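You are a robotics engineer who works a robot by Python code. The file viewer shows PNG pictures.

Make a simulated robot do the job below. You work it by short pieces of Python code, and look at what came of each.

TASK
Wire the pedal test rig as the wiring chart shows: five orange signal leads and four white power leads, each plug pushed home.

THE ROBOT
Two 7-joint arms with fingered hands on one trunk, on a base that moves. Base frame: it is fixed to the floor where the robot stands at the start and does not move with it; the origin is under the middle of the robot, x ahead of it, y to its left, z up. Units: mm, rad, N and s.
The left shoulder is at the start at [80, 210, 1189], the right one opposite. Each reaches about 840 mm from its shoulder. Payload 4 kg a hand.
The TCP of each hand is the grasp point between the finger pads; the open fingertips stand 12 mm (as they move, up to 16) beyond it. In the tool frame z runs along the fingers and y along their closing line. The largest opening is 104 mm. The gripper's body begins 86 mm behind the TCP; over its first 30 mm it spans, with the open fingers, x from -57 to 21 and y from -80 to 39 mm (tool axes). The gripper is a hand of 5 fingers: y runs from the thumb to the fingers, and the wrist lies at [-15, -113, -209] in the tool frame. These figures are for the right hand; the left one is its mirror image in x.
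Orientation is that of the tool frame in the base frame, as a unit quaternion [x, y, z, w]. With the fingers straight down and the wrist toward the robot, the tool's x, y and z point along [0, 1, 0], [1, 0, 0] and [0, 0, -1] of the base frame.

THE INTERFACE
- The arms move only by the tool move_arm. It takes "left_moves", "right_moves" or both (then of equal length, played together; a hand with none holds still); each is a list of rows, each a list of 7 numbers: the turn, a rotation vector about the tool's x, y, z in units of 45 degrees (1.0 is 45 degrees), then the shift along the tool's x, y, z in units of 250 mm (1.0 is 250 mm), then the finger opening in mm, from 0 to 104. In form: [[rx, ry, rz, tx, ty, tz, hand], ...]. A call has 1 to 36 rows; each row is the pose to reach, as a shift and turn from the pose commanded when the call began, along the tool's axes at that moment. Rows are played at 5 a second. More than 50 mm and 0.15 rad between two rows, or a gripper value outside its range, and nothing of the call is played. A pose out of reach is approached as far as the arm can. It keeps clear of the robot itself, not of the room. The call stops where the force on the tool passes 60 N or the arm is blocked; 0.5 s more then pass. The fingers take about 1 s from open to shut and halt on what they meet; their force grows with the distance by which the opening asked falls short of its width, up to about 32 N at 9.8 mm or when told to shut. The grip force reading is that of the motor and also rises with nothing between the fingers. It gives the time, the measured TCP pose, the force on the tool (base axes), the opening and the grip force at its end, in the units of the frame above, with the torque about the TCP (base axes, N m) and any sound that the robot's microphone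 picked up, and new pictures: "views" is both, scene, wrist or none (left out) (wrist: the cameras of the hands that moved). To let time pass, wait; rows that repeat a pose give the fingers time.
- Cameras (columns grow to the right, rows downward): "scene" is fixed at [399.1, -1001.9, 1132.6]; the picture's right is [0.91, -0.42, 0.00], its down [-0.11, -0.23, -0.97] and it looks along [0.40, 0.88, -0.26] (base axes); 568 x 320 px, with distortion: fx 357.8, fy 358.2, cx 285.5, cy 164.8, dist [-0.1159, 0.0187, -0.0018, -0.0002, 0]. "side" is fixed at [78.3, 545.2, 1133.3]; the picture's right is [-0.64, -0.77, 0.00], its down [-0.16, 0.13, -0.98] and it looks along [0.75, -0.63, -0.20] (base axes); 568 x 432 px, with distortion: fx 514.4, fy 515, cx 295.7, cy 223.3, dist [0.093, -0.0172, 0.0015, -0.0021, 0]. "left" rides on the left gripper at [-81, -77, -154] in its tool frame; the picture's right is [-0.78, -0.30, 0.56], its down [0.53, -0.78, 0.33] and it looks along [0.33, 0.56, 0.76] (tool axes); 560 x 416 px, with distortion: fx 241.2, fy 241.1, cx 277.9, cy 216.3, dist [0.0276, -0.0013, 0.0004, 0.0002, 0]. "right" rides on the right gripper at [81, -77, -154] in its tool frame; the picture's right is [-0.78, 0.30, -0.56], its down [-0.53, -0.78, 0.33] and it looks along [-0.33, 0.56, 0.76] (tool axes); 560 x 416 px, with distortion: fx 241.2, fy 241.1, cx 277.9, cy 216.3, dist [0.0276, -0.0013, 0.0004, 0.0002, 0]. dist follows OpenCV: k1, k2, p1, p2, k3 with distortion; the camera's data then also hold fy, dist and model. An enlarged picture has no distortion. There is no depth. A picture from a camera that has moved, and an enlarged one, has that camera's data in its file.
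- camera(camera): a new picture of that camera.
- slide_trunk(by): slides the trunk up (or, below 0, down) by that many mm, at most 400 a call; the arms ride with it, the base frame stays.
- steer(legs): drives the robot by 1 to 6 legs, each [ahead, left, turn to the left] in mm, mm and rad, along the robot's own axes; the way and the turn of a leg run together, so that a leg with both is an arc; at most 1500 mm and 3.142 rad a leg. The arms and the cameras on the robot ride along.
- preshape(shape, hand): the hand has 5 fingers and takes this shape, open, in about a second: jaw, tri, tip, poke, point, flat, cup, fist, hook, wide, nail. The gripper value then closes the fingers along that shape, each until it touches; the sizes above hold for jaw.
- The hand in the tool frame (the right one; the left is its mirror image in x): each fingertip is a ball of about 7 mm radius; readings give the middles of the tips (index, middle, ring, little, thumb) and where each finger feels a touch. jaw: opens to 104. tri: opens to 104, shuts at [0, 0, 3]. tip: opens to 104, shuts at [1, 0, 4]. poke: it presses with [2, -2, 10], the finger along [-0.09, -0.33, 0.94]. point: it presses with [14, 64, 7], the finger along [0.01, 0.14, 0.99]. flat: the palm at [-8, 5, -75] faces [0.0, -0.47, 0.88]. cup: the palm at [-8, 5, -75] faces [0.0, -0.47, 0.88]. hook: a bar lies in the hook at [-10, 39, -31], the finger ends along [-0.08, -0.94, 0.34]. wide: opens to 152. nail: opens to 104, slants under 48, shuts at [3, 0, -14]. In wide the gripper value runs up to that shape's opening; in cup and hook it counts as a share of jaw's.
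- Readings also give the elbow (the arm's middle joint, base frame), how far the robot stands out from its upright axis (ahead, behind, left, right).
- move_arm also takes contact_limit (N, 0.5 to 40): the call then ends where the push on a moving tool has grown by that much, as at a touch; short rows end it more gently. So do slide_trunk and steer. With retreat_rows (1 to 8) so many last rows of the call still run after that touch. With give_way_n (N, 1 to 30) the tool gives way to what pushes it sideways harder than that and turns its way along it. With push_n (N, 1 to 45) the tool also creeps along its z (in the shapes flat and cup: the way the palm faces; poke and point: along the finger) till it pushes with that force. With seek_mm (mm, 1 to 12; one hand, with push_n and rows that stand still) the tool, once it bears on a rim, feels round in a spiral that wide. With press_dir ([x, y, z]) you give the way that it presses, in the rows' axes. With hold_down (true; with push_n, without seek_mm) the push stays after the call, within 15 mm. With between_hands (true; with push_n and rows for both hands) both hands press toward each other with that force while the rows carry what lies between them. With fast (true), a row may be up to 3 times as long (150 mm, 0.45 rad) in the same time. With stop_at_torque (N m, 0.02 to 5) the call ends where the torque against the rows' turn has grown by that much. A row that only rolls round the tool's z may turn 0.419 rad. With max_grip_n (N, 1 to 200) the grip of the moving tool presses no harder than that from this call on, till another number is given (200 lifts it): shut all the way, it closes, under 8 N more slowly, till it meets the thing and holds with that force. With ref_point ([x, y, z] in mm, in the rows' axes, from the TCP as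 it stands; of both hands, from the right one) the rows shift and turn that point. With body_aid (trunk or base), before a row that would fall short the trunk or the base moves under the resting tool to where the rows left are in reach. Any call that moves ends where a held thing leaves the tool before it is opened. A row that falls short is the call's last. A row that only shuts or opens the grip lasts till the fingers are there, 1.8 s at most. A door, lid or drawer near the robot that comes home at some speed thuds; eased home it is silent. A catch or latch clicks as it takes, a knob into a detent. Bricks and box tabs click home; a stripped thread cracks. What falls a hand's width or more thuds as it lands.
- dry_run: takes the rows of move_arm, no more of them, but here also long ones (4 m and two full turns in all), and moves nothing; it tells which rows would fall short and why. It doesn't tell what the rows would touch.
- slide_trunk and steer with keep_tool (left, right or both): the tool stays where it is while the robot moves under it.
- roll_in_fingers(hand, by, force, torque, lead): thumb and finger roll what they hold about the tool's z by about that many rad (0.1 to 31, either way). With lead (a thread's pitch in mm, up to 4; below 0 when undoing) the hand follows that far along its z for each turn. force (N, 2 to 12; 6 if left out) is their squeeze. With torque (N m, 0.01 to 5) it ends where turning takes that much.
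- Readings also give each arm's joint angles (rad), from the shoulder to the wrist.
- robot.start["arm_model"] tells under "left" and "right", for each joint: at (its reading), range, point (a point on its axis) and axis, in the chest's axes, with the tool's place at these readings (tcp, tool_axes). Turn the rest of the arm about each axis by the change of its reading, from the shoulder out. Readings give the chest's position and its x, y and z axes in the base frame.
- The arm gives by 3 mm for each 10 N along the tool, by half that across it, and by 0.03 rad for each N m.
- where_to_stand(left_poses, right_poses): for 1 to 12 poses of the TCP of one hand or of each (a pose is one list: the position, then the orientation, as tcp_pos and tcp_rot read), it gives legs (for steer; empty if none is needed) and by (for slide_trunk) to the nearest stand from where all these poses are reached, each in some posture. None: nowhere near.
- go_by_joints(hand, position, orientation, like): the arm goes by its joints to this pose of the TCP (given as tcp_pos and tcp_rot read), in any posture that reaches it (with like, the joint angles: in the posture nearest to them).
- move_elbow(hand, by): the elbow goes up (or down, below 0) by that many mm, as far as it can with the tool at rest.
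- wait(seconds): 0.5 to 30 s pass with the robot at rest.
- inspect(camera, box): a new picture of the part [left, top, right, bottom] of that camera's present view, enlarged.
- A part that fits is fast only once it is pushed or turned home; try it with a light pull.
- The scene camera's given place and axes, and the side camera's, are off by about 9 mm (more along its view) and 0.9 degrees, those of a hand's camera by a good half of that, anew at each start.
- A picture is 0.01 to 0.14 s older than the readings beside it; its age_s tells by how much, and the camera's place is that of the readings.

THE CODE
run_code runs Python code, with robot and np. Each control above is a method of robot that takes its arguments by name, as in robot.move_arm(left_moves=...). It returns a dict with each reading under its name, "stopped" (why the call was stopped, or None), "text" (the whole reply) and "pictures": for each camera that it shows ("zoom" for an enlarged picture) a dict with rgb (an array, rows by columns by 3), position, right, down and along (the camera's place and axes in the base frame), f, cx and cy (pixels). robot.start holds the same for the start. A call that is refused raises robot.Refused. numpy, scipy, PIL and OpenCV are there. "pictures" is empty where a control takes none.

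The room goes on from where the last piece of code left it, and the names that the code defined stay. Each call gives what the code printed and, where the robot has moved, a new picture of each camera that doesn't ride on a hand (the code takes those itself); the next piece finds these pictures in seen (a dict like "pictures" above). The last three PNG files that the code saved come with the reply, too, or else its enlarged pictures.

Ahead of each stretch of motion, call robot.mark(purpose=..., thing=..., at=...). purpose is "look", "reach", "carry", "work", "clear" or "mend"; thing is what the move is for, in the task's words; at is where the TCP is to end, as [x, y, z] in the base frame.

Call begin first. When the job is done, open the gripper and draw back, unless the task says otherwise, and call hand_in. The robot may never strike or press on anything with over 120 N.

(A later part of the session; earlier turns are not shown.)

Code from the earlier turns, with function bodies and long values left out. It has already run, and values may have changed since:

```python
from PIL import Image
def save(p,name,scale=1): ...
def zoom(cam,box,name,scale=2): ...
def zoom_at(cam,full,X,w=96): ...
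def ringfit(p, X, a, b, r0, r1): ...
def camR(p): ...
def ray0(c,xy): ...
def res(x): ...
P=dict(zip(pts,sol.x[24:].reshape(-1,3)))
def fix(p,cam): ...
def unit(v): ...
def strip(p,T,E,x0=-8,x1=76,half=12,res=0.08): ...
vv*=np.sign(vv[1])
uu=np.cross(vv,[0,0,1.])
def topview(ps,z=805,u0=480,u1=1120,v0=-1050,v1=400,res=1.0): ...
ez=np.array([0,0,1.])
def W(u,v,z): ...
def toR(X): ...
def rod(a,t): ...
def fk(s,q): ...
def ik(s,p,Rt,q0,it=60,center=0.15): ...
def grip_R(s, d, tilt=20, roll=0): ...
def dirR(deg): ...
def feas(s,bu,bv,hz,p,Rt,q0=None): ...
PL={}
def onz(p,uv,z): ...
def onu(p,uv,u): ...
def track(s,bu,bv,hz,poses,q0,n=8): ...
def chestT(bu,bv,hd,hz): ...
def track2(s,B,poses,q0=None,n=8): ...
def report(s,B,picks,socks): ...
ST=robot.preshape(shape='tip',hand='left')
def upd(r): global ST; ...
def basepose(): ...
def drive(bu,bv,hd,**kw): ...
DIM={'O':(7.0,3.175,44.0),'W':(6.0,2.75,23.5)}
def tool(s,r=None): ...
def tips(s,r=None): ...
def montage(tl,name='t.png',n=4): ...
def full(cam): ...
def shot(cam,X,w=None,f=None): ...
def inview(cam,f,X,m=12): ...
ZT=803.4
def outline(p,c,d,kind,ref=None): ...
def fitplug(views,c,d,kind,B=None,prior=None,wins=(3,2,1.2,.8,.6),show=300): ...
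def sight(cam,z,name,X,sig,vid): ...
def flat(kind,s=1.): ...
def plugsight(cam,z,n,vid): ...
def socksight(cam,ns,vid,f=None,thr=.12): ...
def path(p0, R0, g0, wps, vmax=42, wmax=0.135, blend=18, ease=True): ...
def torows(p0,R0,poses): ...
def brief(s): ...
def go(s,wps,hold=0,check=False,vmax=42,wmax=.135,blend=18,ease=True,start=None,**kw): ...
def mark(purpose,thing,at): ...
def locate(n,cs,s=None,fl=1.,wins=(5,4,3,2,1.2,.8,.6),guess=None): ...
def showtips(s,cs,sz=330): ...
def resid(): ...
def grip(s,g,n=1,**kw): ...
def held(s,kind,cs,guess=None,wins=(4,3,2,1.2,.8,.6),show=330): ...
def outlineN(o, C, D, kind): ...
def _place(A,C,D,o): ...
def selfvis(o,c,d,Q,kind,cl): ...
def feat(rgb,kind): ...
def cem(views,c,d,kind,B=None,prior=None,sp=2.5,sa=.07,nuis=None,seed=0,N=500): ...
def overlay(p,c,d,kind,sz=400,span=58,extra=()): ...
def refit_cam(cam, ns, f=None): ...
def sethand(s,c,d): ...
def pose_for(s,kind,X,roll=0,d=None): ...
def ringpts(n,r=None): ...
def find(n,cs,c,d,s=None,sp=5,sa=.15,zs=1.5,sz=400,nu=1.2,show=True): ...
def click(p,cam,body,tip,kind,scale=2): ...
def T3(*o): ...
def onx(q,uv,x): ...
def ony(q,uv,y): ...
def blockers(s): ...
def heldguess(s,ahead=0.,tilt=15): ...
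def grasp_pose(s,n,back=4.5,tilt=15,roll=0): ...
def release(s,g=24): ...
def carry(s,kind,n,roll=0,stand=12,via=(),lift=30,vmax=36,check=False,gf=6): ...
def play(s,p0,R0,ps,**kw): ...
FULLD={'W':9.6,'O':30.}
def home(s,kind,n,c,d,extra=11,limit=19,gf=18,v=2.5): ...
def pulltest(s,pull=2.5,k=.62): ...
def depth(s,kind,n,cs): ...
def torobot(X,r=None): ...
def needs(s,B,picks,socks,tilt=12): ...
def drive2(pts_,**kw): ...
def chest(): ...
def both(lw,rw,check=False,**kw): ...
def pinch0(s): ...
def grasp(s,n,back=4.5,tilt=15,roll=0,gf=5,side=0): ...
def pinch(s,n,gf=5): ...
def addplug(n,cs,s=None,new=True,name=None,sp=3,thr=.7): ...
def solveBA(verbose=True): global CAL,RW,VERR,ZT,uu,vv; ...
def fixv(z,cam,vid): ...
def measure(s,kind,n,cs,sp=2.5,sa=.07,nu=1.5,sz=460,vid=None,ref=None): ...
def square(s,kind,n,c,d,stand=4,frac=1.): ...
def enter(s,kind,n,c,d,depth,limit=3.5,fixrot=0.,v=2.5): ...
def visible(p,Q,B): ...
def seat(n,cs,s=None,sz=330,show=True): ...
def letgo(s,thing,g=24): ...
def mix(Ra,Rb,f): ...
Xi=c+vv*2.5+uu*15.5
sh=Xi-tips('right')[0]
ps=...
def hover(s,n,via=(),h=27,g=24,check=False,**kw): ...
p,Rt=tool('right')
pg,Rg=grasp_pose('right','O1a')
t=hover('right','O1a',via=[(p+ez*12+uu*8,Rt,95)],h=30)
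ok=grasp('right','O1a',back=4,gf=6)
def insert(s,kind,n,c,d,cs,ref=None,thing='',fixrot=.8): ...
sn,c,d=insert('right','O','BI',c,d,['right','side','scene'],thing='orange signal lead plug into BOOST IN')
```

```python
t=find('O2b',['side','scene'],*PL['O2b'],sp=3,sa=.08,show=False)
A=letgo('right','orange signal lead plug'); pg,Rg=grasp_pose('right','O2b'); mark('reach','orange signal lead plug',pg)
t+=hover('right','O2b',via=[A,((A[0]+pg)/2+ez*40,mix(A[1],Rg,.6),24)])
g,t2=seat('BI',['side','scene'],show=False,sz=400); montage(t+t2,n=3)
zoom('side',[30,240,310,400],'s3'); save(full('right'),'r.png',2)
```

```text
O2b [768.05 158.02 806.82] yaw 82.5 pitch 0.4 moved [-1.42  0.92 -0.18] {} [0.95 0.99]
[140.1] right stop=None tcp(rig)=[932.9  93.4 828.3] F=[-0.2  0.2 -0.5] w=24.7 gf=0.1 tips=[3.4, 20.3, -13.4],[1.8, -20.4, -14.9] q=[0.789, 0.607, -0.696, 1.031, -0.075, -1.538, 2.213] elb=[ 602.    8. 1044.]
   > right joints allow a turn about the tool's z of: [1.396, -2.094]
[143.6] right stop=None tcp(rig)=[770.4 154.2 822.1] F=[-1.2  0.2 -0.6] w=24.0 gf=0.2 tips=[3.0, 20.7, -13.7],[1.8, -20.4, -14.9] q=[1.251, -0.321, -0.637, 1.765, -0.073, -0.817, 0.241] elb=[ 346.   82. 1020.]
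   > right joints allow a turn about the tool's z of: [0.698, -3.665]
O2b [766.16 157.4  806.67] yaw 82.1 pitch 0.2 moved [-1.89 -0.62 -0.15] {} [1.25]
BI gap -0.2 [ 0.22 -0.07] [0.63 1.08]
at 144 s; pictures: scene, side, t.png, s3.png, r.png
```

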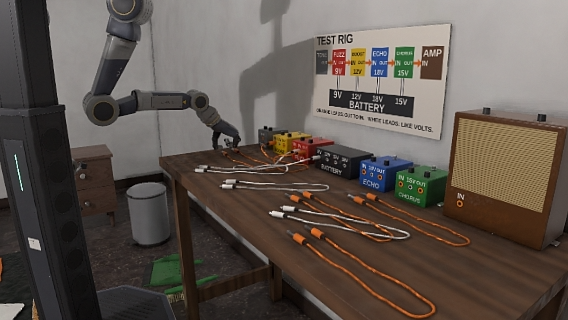

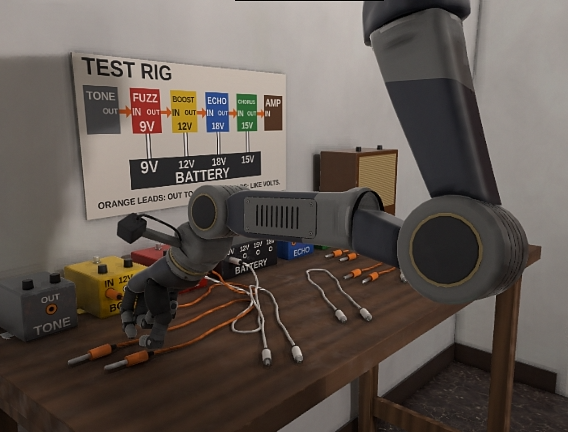

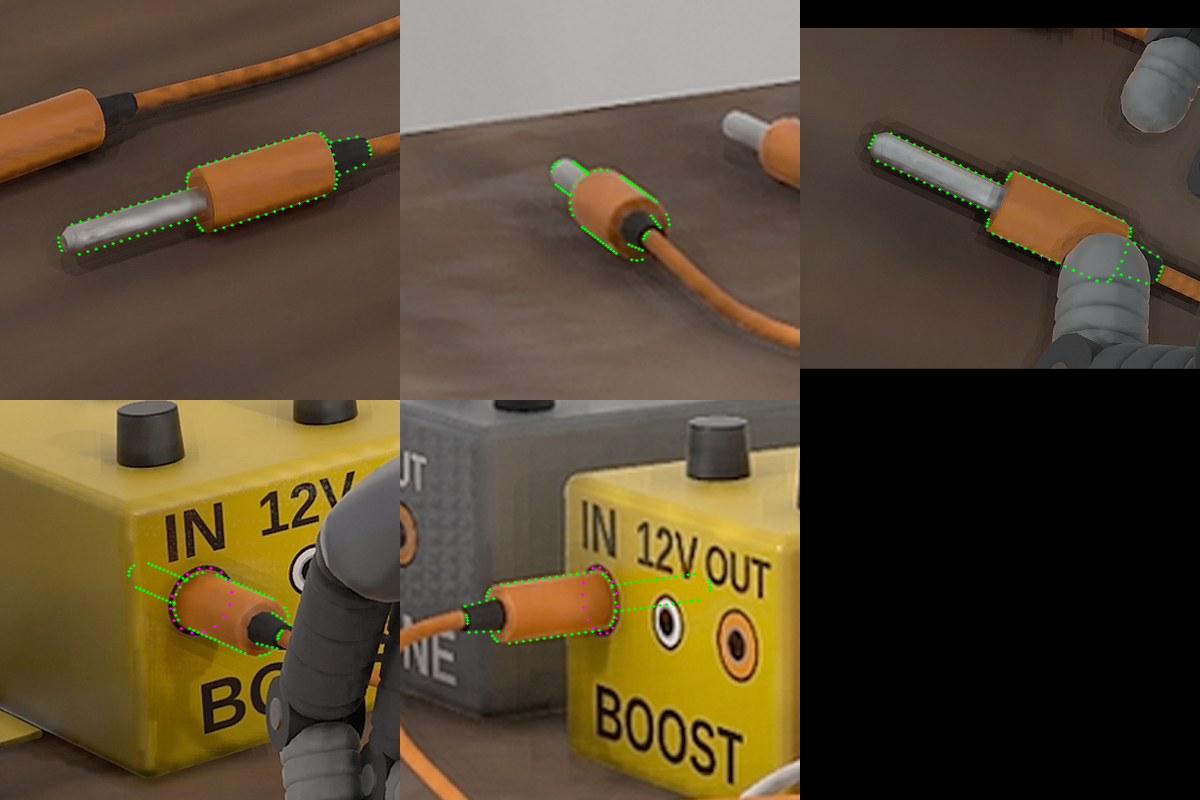

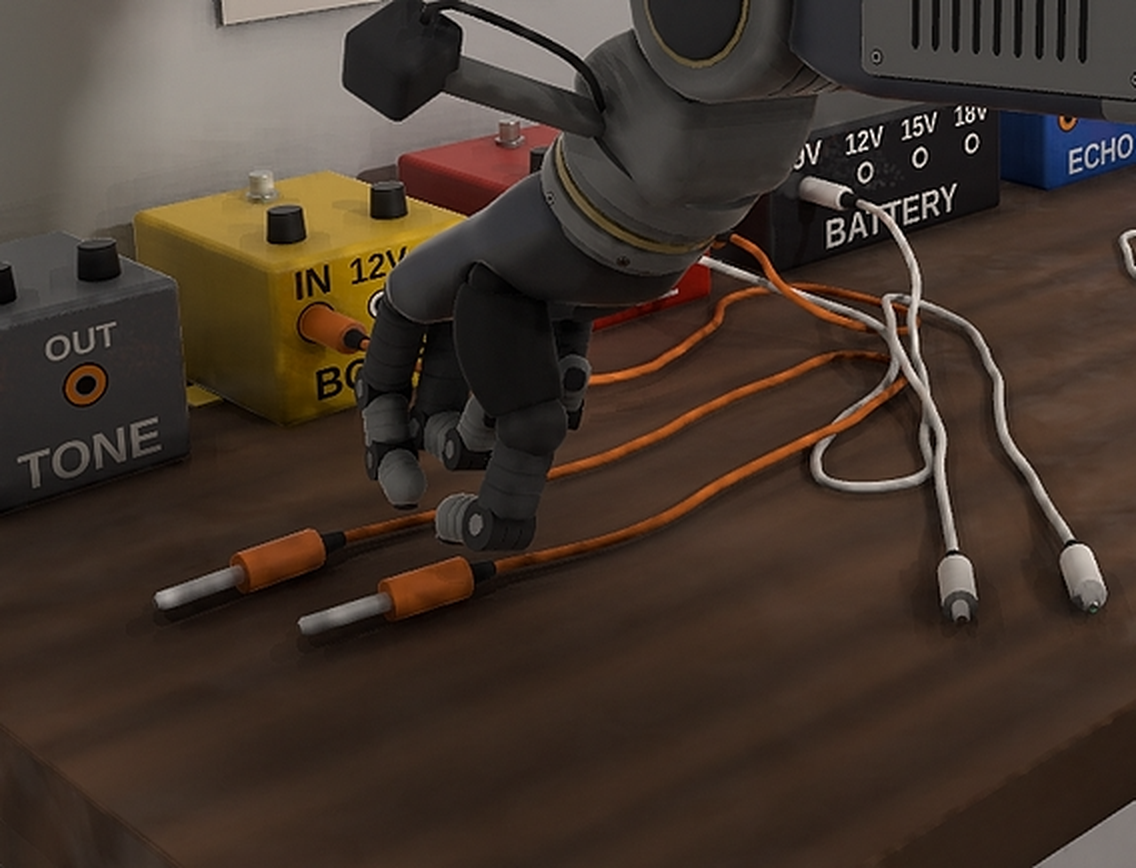

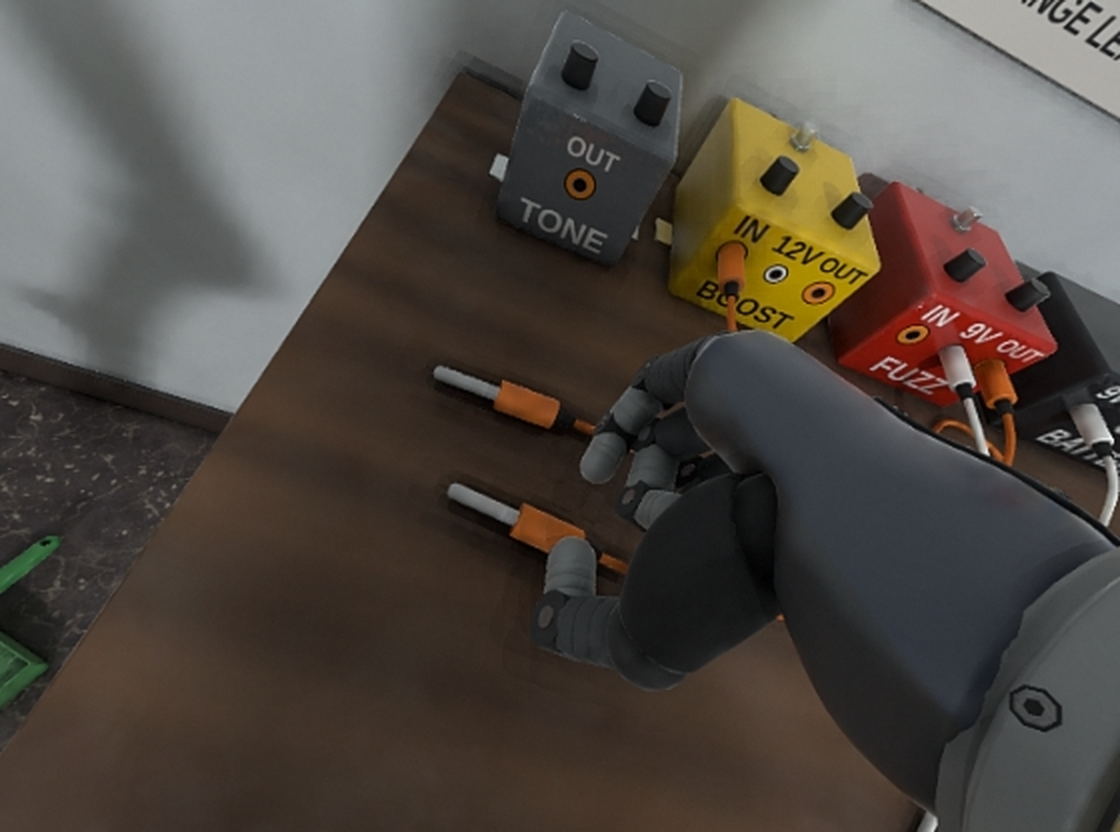

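```python
ok=grasp('right','O2b',back=5,gf=6)
def reachtest(s,kind,n,roll,via=(),stand=10):
    p,Rt=tool(s); pp,Rp=pose_for(s,kind,P[n]-uu*stand,roll); pe=pp+uu*(stand+FULLD[kind]+12)
    wps=[(p+ez*30,Rt,0)]+[(X,mix(Rt,Rp,f),0) for X,f in via]+[(pp-uu*22+ez*8,mix(Rt,Rp,.93),0),(pp,Rp,0),(pe,Rp,0)]
    ps=path(p,Rt,0,wps,45,.14,10); print(len(ps),robot.dry_run(**{s+'_moves':torows(p,Rt,ps[:36])})['text'].split('fingertips')[0])
    c0,Rc=chest(); q=np.array(ST[s+'_joint angles'])
    for X,R_,_ in ps: q,e,mg,pts_=ik(s,Rc.T@(X-c0),Rc.T@R_,q,it=16)
    print('own ik',q,round(e,1),round(mg,2),'elbow',toR(c0+Rc@pts_[3]).round(0),'wrist',toR(c0+Rc@pts_[5]).round(0))
via=[(W(830,40,858),.55)]
reachtest('right','O','FI',28,via)
```

```text
[145.6] right stop=stopped in row 7 (right hand): the force on the tool changed by as much as was asked; the commanded pose now lies on the row's line, as far along as the tool got tcp(rig)=[765.4 154.2 794.5] F=[-0.4 -0.1  1.1] w=24.0 gf=0.2 tips=[3.6, 18.5, -13.6],[1.8, -20.4, -14.9] q=[1.241, -0.325, -0.618, 1.676, -0.079, -0.728, 0.241] elb=[ 345.   82. 1023.]
   > right_touch: [[-2.3, 14.3, -7.1], -, -, -, [-2.4, -22.9, -7.0]]
   > right joints allow a turn about the tool's z of: [0.873, -3.665]
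   > stopped in row 7 (right hand): the force on the tool changed by as much as was asked; the commanded pose now lies on the row's line, as far along as the tool got
touch at [-1.13  1.35  1.23]
[147.3] right stop=None tcp(rig)=[764.6 153.2 792.8] F=[-0.9 -0.4  2.4] w=8.8 gf=6.5 tips=[4.3, 11.0, -12.6],[2.8, -14.0, -14.8] q=[1.241, -0.326, -0.616, 1.676, -0.077, -0.724, 0.237] elb=[ 340.   83. 1023.]
   > right_touch: [[2.4, 7.7, -12.0], -, -, -, [3.5, -7.7, -14.2]]
   > right joints allow a turn about the tool's z of: [0.873, -3.491]
guess (array([  7.4 ,  -1.  , -11.08]), array([0.97, 0.  , 0.25]))
14 every row is in reach
right 
own ik [ 0.58  0.66 -0.45  0.53 -0.85 -1.52  2.24] 0.0 0.49 elbow [ 611.   45. 1054.] wrist [875. 148. 953.]
at 147 s; pictures: scene, side
```

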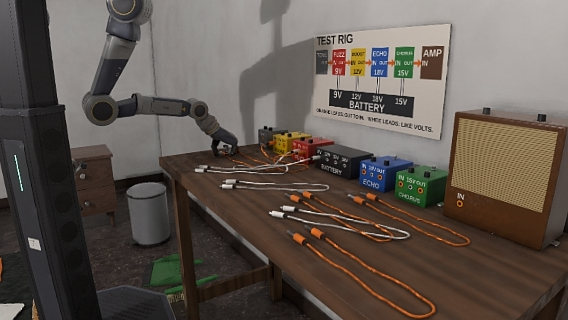

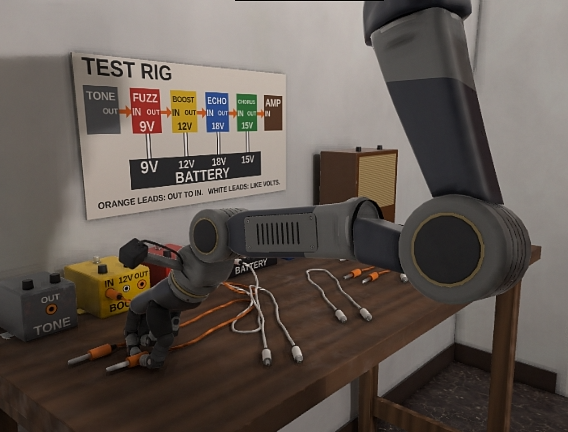

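```python
mark('carry','orange signal lead plug',P['FI']-uu*60)
carry('right','O','FI',roll=28,stand=10,gf=6,via=via)
c,d=measure('right','O','FI',['right','side','scene'],sa=.1,ref='FP'); save(full('right'),'r.png',2)
```

```text
[151.4] right stop=None tcp(rig)=[890.3 -46.  828.9] F=[ 0.4  0.  -0.7] w=8.2 gf=3.1 tips=[3.2, 10.0, -13.6],[1.4, -14.5, -15.3] q=[0.897, 0.527, -0.981, 0.887, -0.607, -1.717, 2.262] elb=[ 576.  -14. 1034.]
   > right_touch: [[2.3, 5.8, -13.2], -, -, -, [1.9, -8.0, -13.6]]
   > right joints allow a turn about the tool's z of: [1.047, -2.618]
ref FP [-1.15 -0.19  0.35] [1.15]
in hand [  5.93  -2.67 -11.53] tilt -15.1 skew -2.9
tip-socket (u,v,z) [-11.44   2.25  -4.23] yaw 2.0 pitch -1.8 {0: array([-0.02, -0.07])} [0.87 0.66 0.7 ]
at 151 s; pictures: scene, side, t.png, r.png
```

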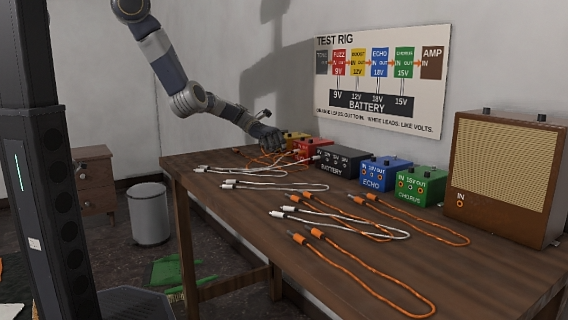

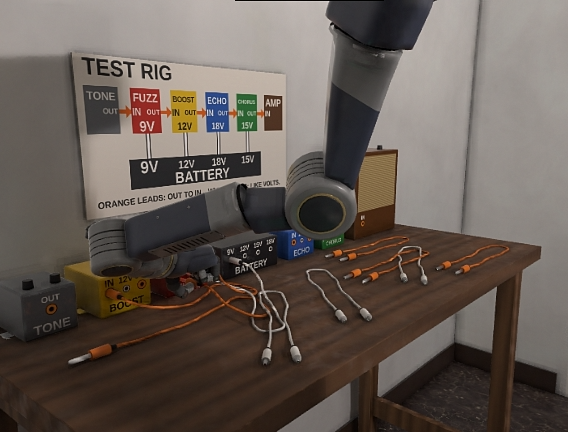

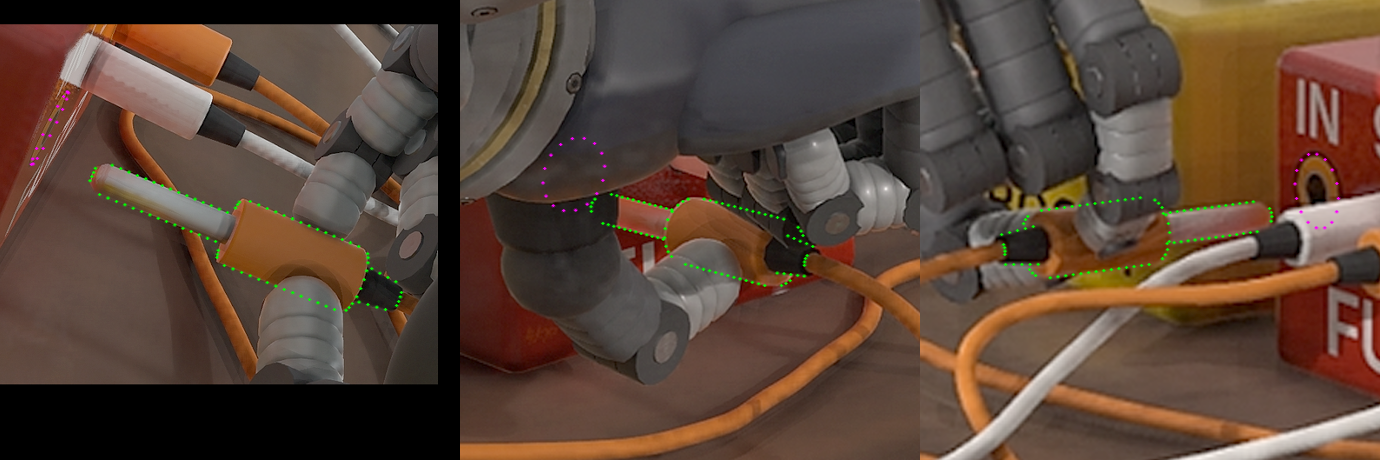

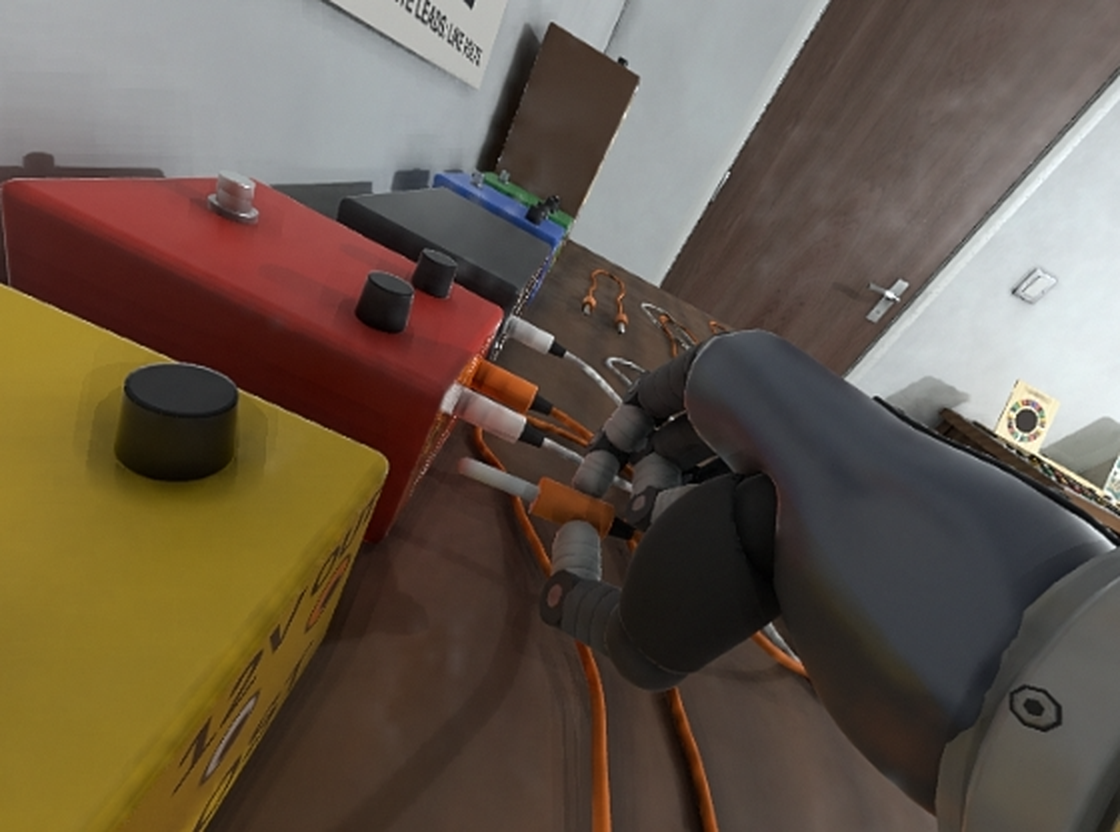

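```python
print('camera',toR(full('right')['position']))
sn,c,d=insert('right','O','FI',c,d,['right','side','scene'],ref='FP',thing='orange signal lead plug into FUZZ IN')
if sn: pulltest('right',pull=3,k=.74)
gap,_=seat('FI',['side','scene'],'right',sz=460)
```

```text
camera [929.66 102.42 941.3 ]
[154.2] right stop=stopped in row 12 (right hand): the force on the tool changed by as much as was asked; the commanded pose now lies on the row's line, as far along as the tool got tcp(rig)=[914.6 -44.1 832. ] F=[ 1.9 -0.7  0.6] w=8.1 gf=4.0 tips=[4.1, 11.2, -13.1],[3.0, -13.6, -15.5] q=[0.805, 0.613, -0.929, 0.749, -0.557, -1.689, 2.309] elb=[ 606.   -0. 1044.]
   > right_touch: [[2.6, 4.8, -11.2], -, -, -, [2.9, -8.8, -12.7]]
   > right joints allow a turn about the tool's z of: [0.873, -2.618]
   > stopped in row 12 (right hand): the force on the tool changed by as much as was asked; the commanded pose now lies on the row's line, as far along as the tool got
advanced [24.32  1.95  3.1 ]
ref FP [-1.38 -0.36  0.48] [1.42]
in hand [ 3.89 -1.7  -9.72] tilt -13.2 skew -0.4
tip-socket (u,v,z) [11.35  0.22  0.39] yaw -0.6 pitch 2.2 {0: array([ 0. , -0.1])} [0.91 0.65 0.77]
lateral [-0.   -0.74  1.33] remaining 18.7
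[156.5] right stop=None tcp(rig)=[939.  -46.1 832.5] F=[-10.3   2.1  -1.5] w=7.8 gf=14.9 tips=[3.8, 10.3, -13.3],[0.2, -12.9, -15.9] q=[0.717, 0.705, -0.887, 0.578, -0.506, -1.625, 2.33] elb=[ 628.   14. 1062.]
   > right_touch: [[0.8, 4.8, -11.2], -, -, -, [0.7, -7.8, -11.7]]
   > right joints allow a turn about the tool's z of: [0.524, -4.189]
   > heard: snap
advanced [24.39 -2.01  0.5 ]
[157.4] right stop=None tcp(rig)=[936.1 -45.9 833.1] F=[ 3.7  1.5 -1.5] w=7.1 gf=15.4 tips=[3.7, 10.0, -12.9],[3.1, -12.1, -15.6] q=[0.745, 0.679, -0.897, 0.635, -0.527, -1.641, 2.318] elb=[ 621.    8. 1056.]
   > right_touch: [[1.6, 4.5, -10.7], -, -, -, [3.9, -7.7, -12.5]]
   > right joints allow a turn about the tool's z of: [0.698, -2.618]
FI gap 0.61 [0.12 0.05] [0.36 0.77]
at 157 s; pictures: scene, side, t0.png, t.png
```

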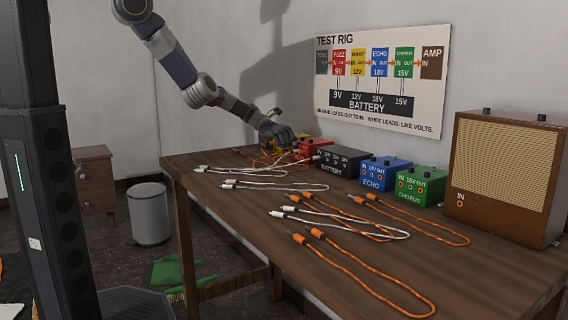

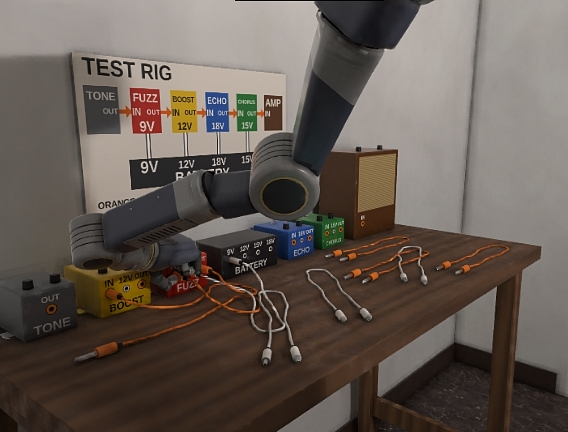

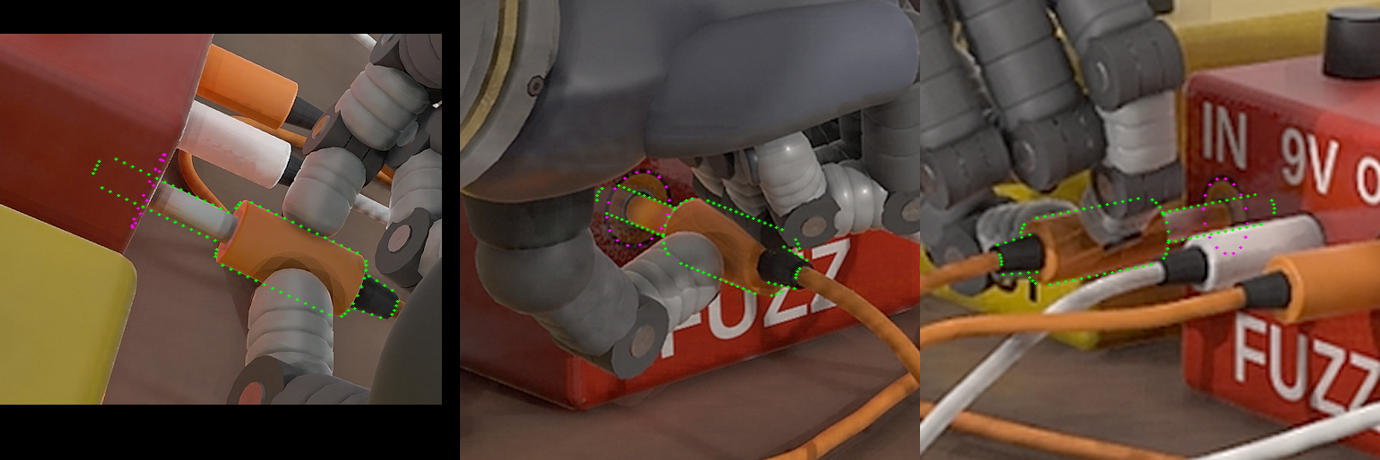

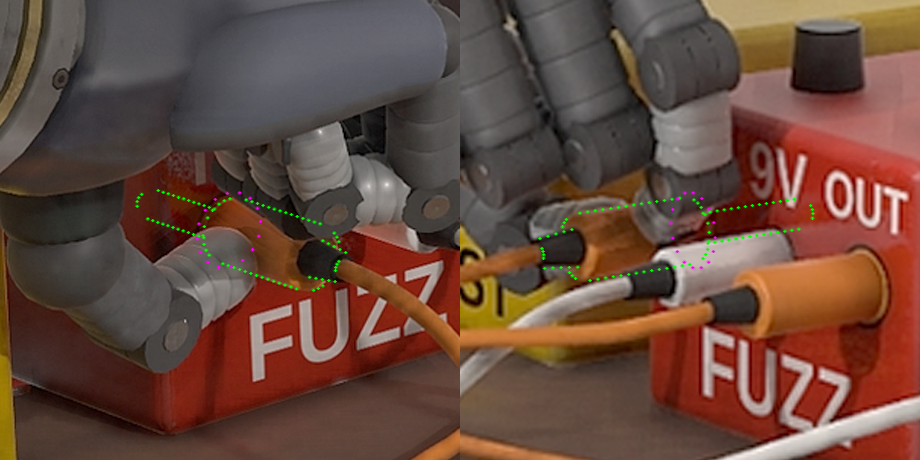

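```python
def letgo(s,thing,g=24):
    p,Rt=tool(s); mark('clear',thing,p-Rt[:,2]*28); grip(s,g); p,Rt=tool(s); return (p-Rt[:,2]*32-uu*4,Rt,g)
t=find('O2a',['side','scene'],PL['O2a'][0]-vv*10,PL['O2a'][1],sp=7,sa=.12,show=False)
A=letgo('right','orange signal lead plug'); pg,Rg=grasp_pose('right','O2a'); mark('reach','orange signal lead plug',pg)
t+=hover('right','O2a',via=[A,((A[0]+pg)/2+ez*50-uu*15,mix(A[1],Rg,.55),24)]); montage(t,n=3)
zoom('scene',[200,120,340,200],'c3'); save(full('right'),'r.png',2)
```

```text
O2a [824.51 170.74 806.74] yaw 88.8 pitch 0.6 moved [-2.99 -0.43 -0.14] {} [0.98 0.98]
[159.3] right stop=None tcp(rig)=[935.2 -46.6 832.6] F=[ 0.5 -0.4  0.3] w=24.2 gf=0.0 tips=[2.4, 19.9, -13.0],[2.5, -20.9, -14.9] q=[0.738, 0.682, -0.894, 0.625, -0.524, -1.641, 2.323] elb=[ 623.   11. 1058.]
   > right joints allow a turn about the tool's z of: [0.698, -4.363]
[163.0] right stop=None tcp(rig)=[824.9 166.8 822.9] F=[0.3 0.5 0.8] w=24.2 gf=0.0 tips=[2.4, 19.9, -13.0],[3.4, -19.8, -14.7] q=[1.478, -0.061, -0.983, 1.607, 0.038, -0.887, 0.278] elb=[ 416.   44. 1003.]
   > right joints allow a turn about the tool's z of: [2.793, -3.491]
O2a [824.05 171.17 807.  ] yaw 88.1 pitch -0.2 moved [-0.47  0.43  0.26] {} [1.24]
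at 163 s; pictures: scene, side, t.png, c3.png, r.png
```

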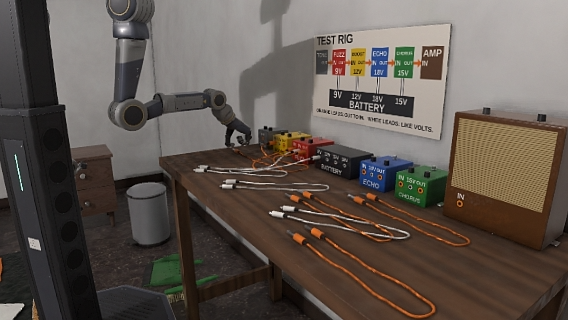

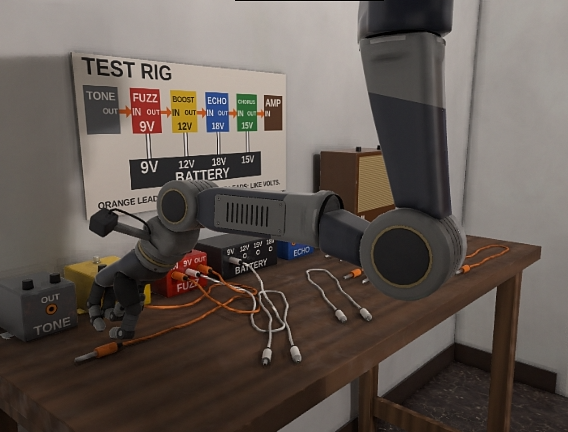

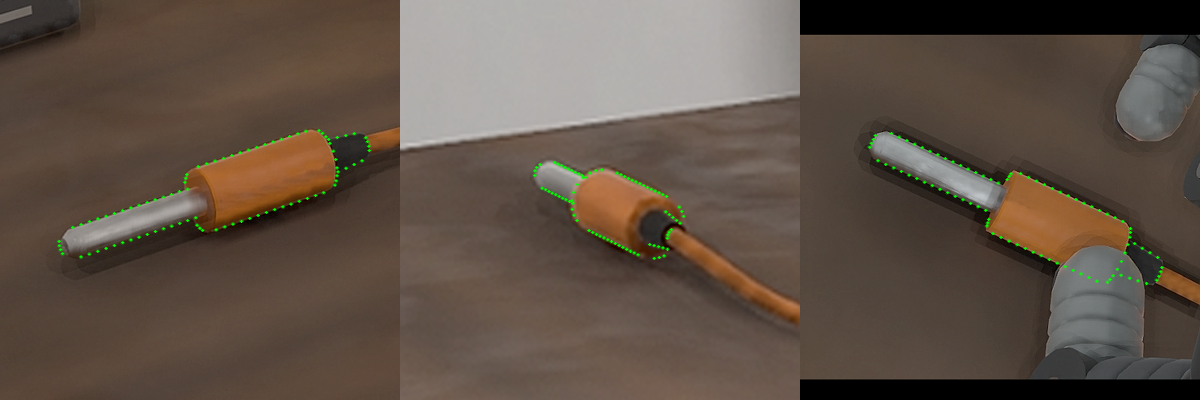

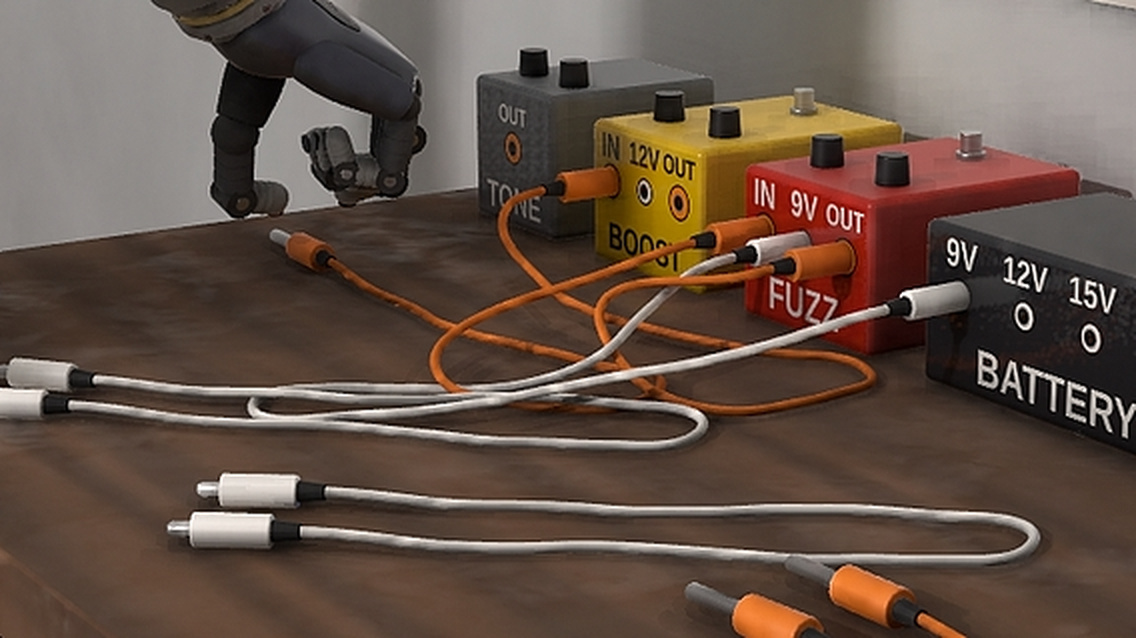

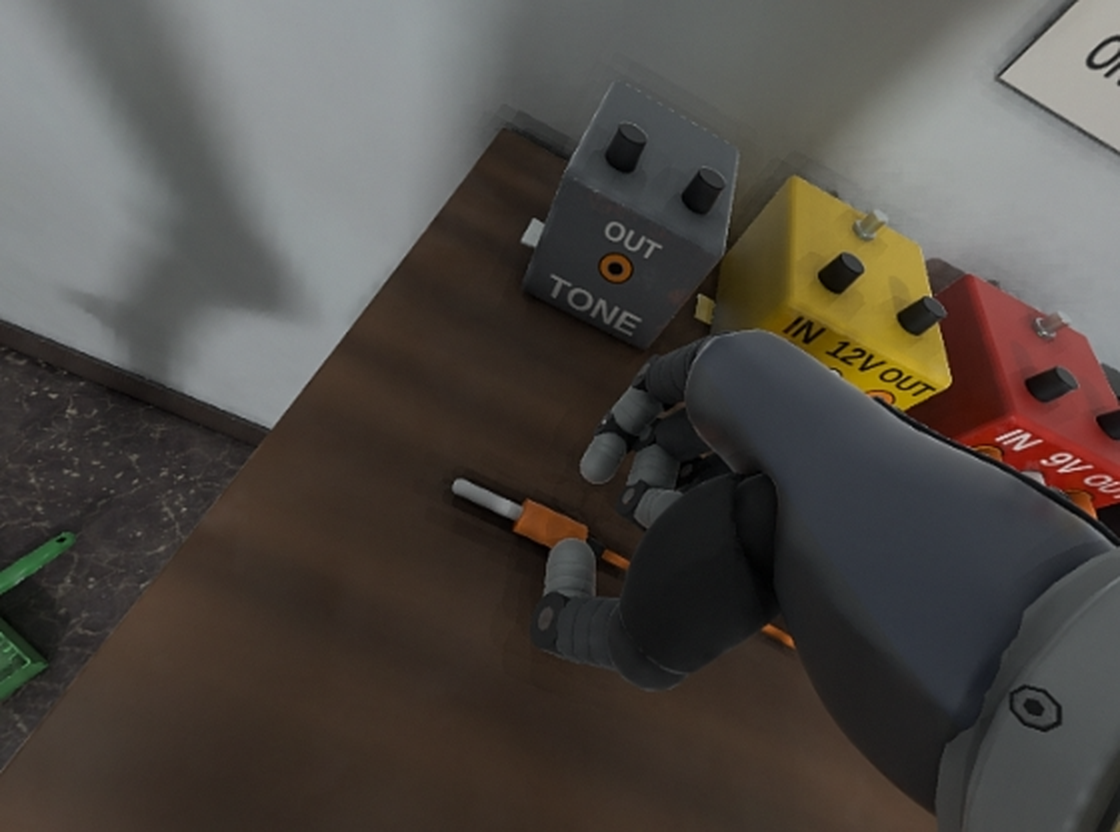

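```python
ok=grasp('right','O2a',back=5,gf=6)
reachtest('right','O','TO',-20)
if ok:
    mark('carry','orange signal lead plug',P['TO']-uu*60)
    carry('right','O','TO',roll=-20,stand=10,gf=6)
    c,d=measure('right','O','TO',['right','side','scene'],sa=.1)
```

```text
[165.0] right stop=stopped in row 7 (right hand): the force on the tool changed by as much as was asked; the commanded pose now lies on the row's line, as far along as the tool got tcp(rig)=[824.2 166.4 793.7] F=[-0.8  0.   0.3] w=24.3 gf=0.1 tips=[2.4, 19.9, -13.0],[3.4, -19.8, -14.7] q=[1.466, -0.059, -0.963, 1.51, 0.049, -0.791, 0.265] elb=[ 416.   44. 1003.]
   > right joints allow a turn about the tool's z of: [2.793, -3.316]
   > stopped in row 7 (right hand): the force on the tool changed by as much as was asked; the commanded pose now lies on the row's line, as far along as the tool got
touch at [-0.7  -0.3   0.43]
[167.1] right stop=None tcp(rig)=[824.7 166.8 793.5] F=[-0.6 -0.8  4.4] w=8.1 gf=6.0 tips=[2.4, 9.6, -13.4],[2.3, -14.0, -15.4] q=[1.466, -0.059, -0.962, 1.506, 0.051, -0.782, 0.26] elb=[ 416.   44. 1003.]
   > right_touch: [[1.5, 6.3, -12.4], -, -, -, [2.5, -8.9, -13.6]]
   > right joints allow a turn about the tool's z of: [2.793, -3.316]
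guess (array([  7.5,  -1. , -11. ]), array([0.97, 0.  , 0.26]))
15 every row is in reach
right 
own ik [ 0.4   0.7  -0.31  0.81 -0.18 -1.46  2.24] 0.0 0.54 elbow [ 613.   79. 1058.] wrist [ 873.  229. 1054.]
[171.1] right stop=None tcp(rig)=[890.  188.6 825.9] F=[-0.1 -0.3 -0.1] w=7.7 gf=6.5 tips=[2.4, 9.6, -13.4],[2.3, -14.0, -15.4] q=[0.67, 0.59, -0.794, 1.105, 0.044, -1.593, 2.419] elb=[ 602.   24. 1042.]
   > right_touch: [[2.5, 6.0, -12.8], -, -, -, [3.7, -8.1, -13.9]]
   > right joints allow a turn about the tool's z of: [1.047, -6.283]
in hand [  7.04  -2.95 -10.91] tilt -16.6 skew -1.8
tip-socket (u,v,z) [-10.62   1.86  -4.18] yaw 1.7 pitch -1.3 {0: array([ 0.95, -1.66])} [1.   0.99 0.62]
at 171 s; pictures: scene, side, t.png
```

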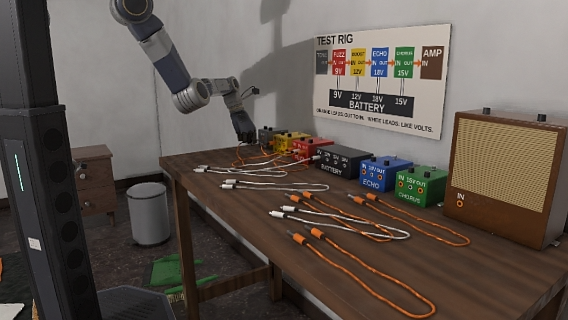

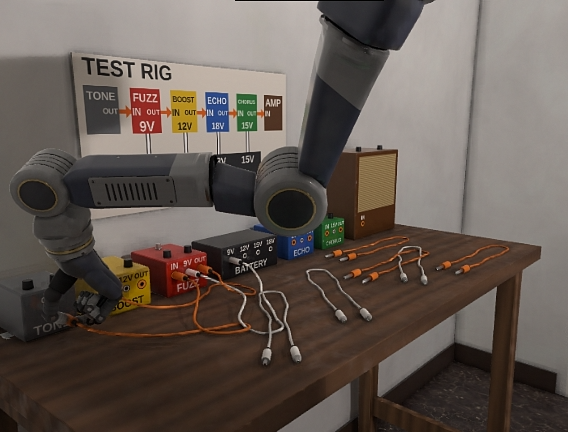

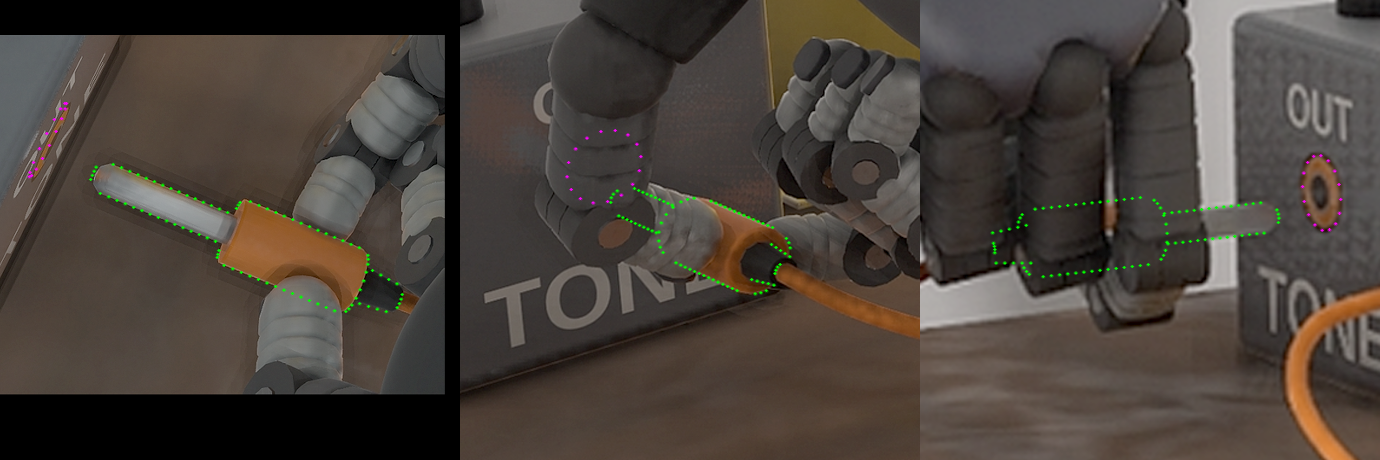

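```python
sn,c,d=insert('right','O','TO',c,d,['right','side','scene'],thing='orange signal lead plug into TONE OUT')
if sn: pulltest('right',pull=3,k=.74)
gap,_=seat('TO',['side','scene'],'right',sz=460)
zoom('side',[150,250,330,390],'s3')
```

```text
[173.7] right stop=stopped in row 11 (right hand): the force on the tool changed by as much as was asked; the commanded pose now lies on the row's line, as far along as the tool got tcp(rig)=[914.5 188.7 830.4] F=[ 2.2 -0.3 -0.9] w=8.0 gf=6.0 tips=[2.4, 9.6, -13.4],[2.1, -12.7, -14.3] q=[0.637, 0.646, -0.763, 1.023, 0.052, -1.555, 2.435] elb=[ 615.   29. 1052.]
   > right_touch: [[2.9, 6.0, -13.1], -, -, -, [1.8, -8.7, -15.6]]
   > right joints allow a turn about the tool's z of: [1.047, -6.283]
   > stopped in row 11 (right hand): the force on the tool changed by as much as was asked; the commanded pose now lies on the row's line, as far along as the tool got
advanced [24.53  0.1   4.5 ]
in hand [  5.81  -2.7  -10.68] tilt -16.8 skew -1.4
tip-socket (u,v,z) [12.5   0.43  0.48] yaw -0.1 pitch -0.4 {0: array([ 1.77, -1.06])} [1.03 1.1  0.36]
lateral [-0.   -0.48 -0.78] remaining 17.5
[175.9] right stop=None tcp(rig)=[937.7 189.  829.4] F=[-9.6 -1.4  1.8] w=6.4 gf=15.0 tips=[2.4, 9.6, -13.4],[1.7, -12.6, -16.0] q=[0.593, 0.721, -0.735, 0.89, 0.084, -1.503, 2.416] elb=[ 633.   42. 1064.]
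   > right_touch: [[2.5, 5.7, -13.6], -, -, -, [0.9, -7.8, -13.8]]
   > right joints allow a turn about the tool's z of: [1.222, -4.189]
   > heard: snap
advanced [23.24  0.3  -1.  ]
[176.8] right stop=None tcp(rig)=[933.9 187.8 831.3] F=[ 3.9 -0.1  1.5] w=5.6 gf=15.2 tips=[3.9, 9.6, -12.9],[2.4, -12.8, -15.1] q=[0.607, 0.7, -0.737, 0.93, 0.07, -1.511, 2.416] elb=[ 627.   35. 1059.]
   > right_touch: [[3.0, 4.8, -11.3], -, -, -, [3.1, -8.1, -12.8]]
   > right joints allow a turn about the tool's z of: [1.222, -6.283]
TO gap 0.1 [ 0.22 -0.24] [1.   0.09]
at 177 s; pictures: scene, side, t0.png, t.png, s3.png
```

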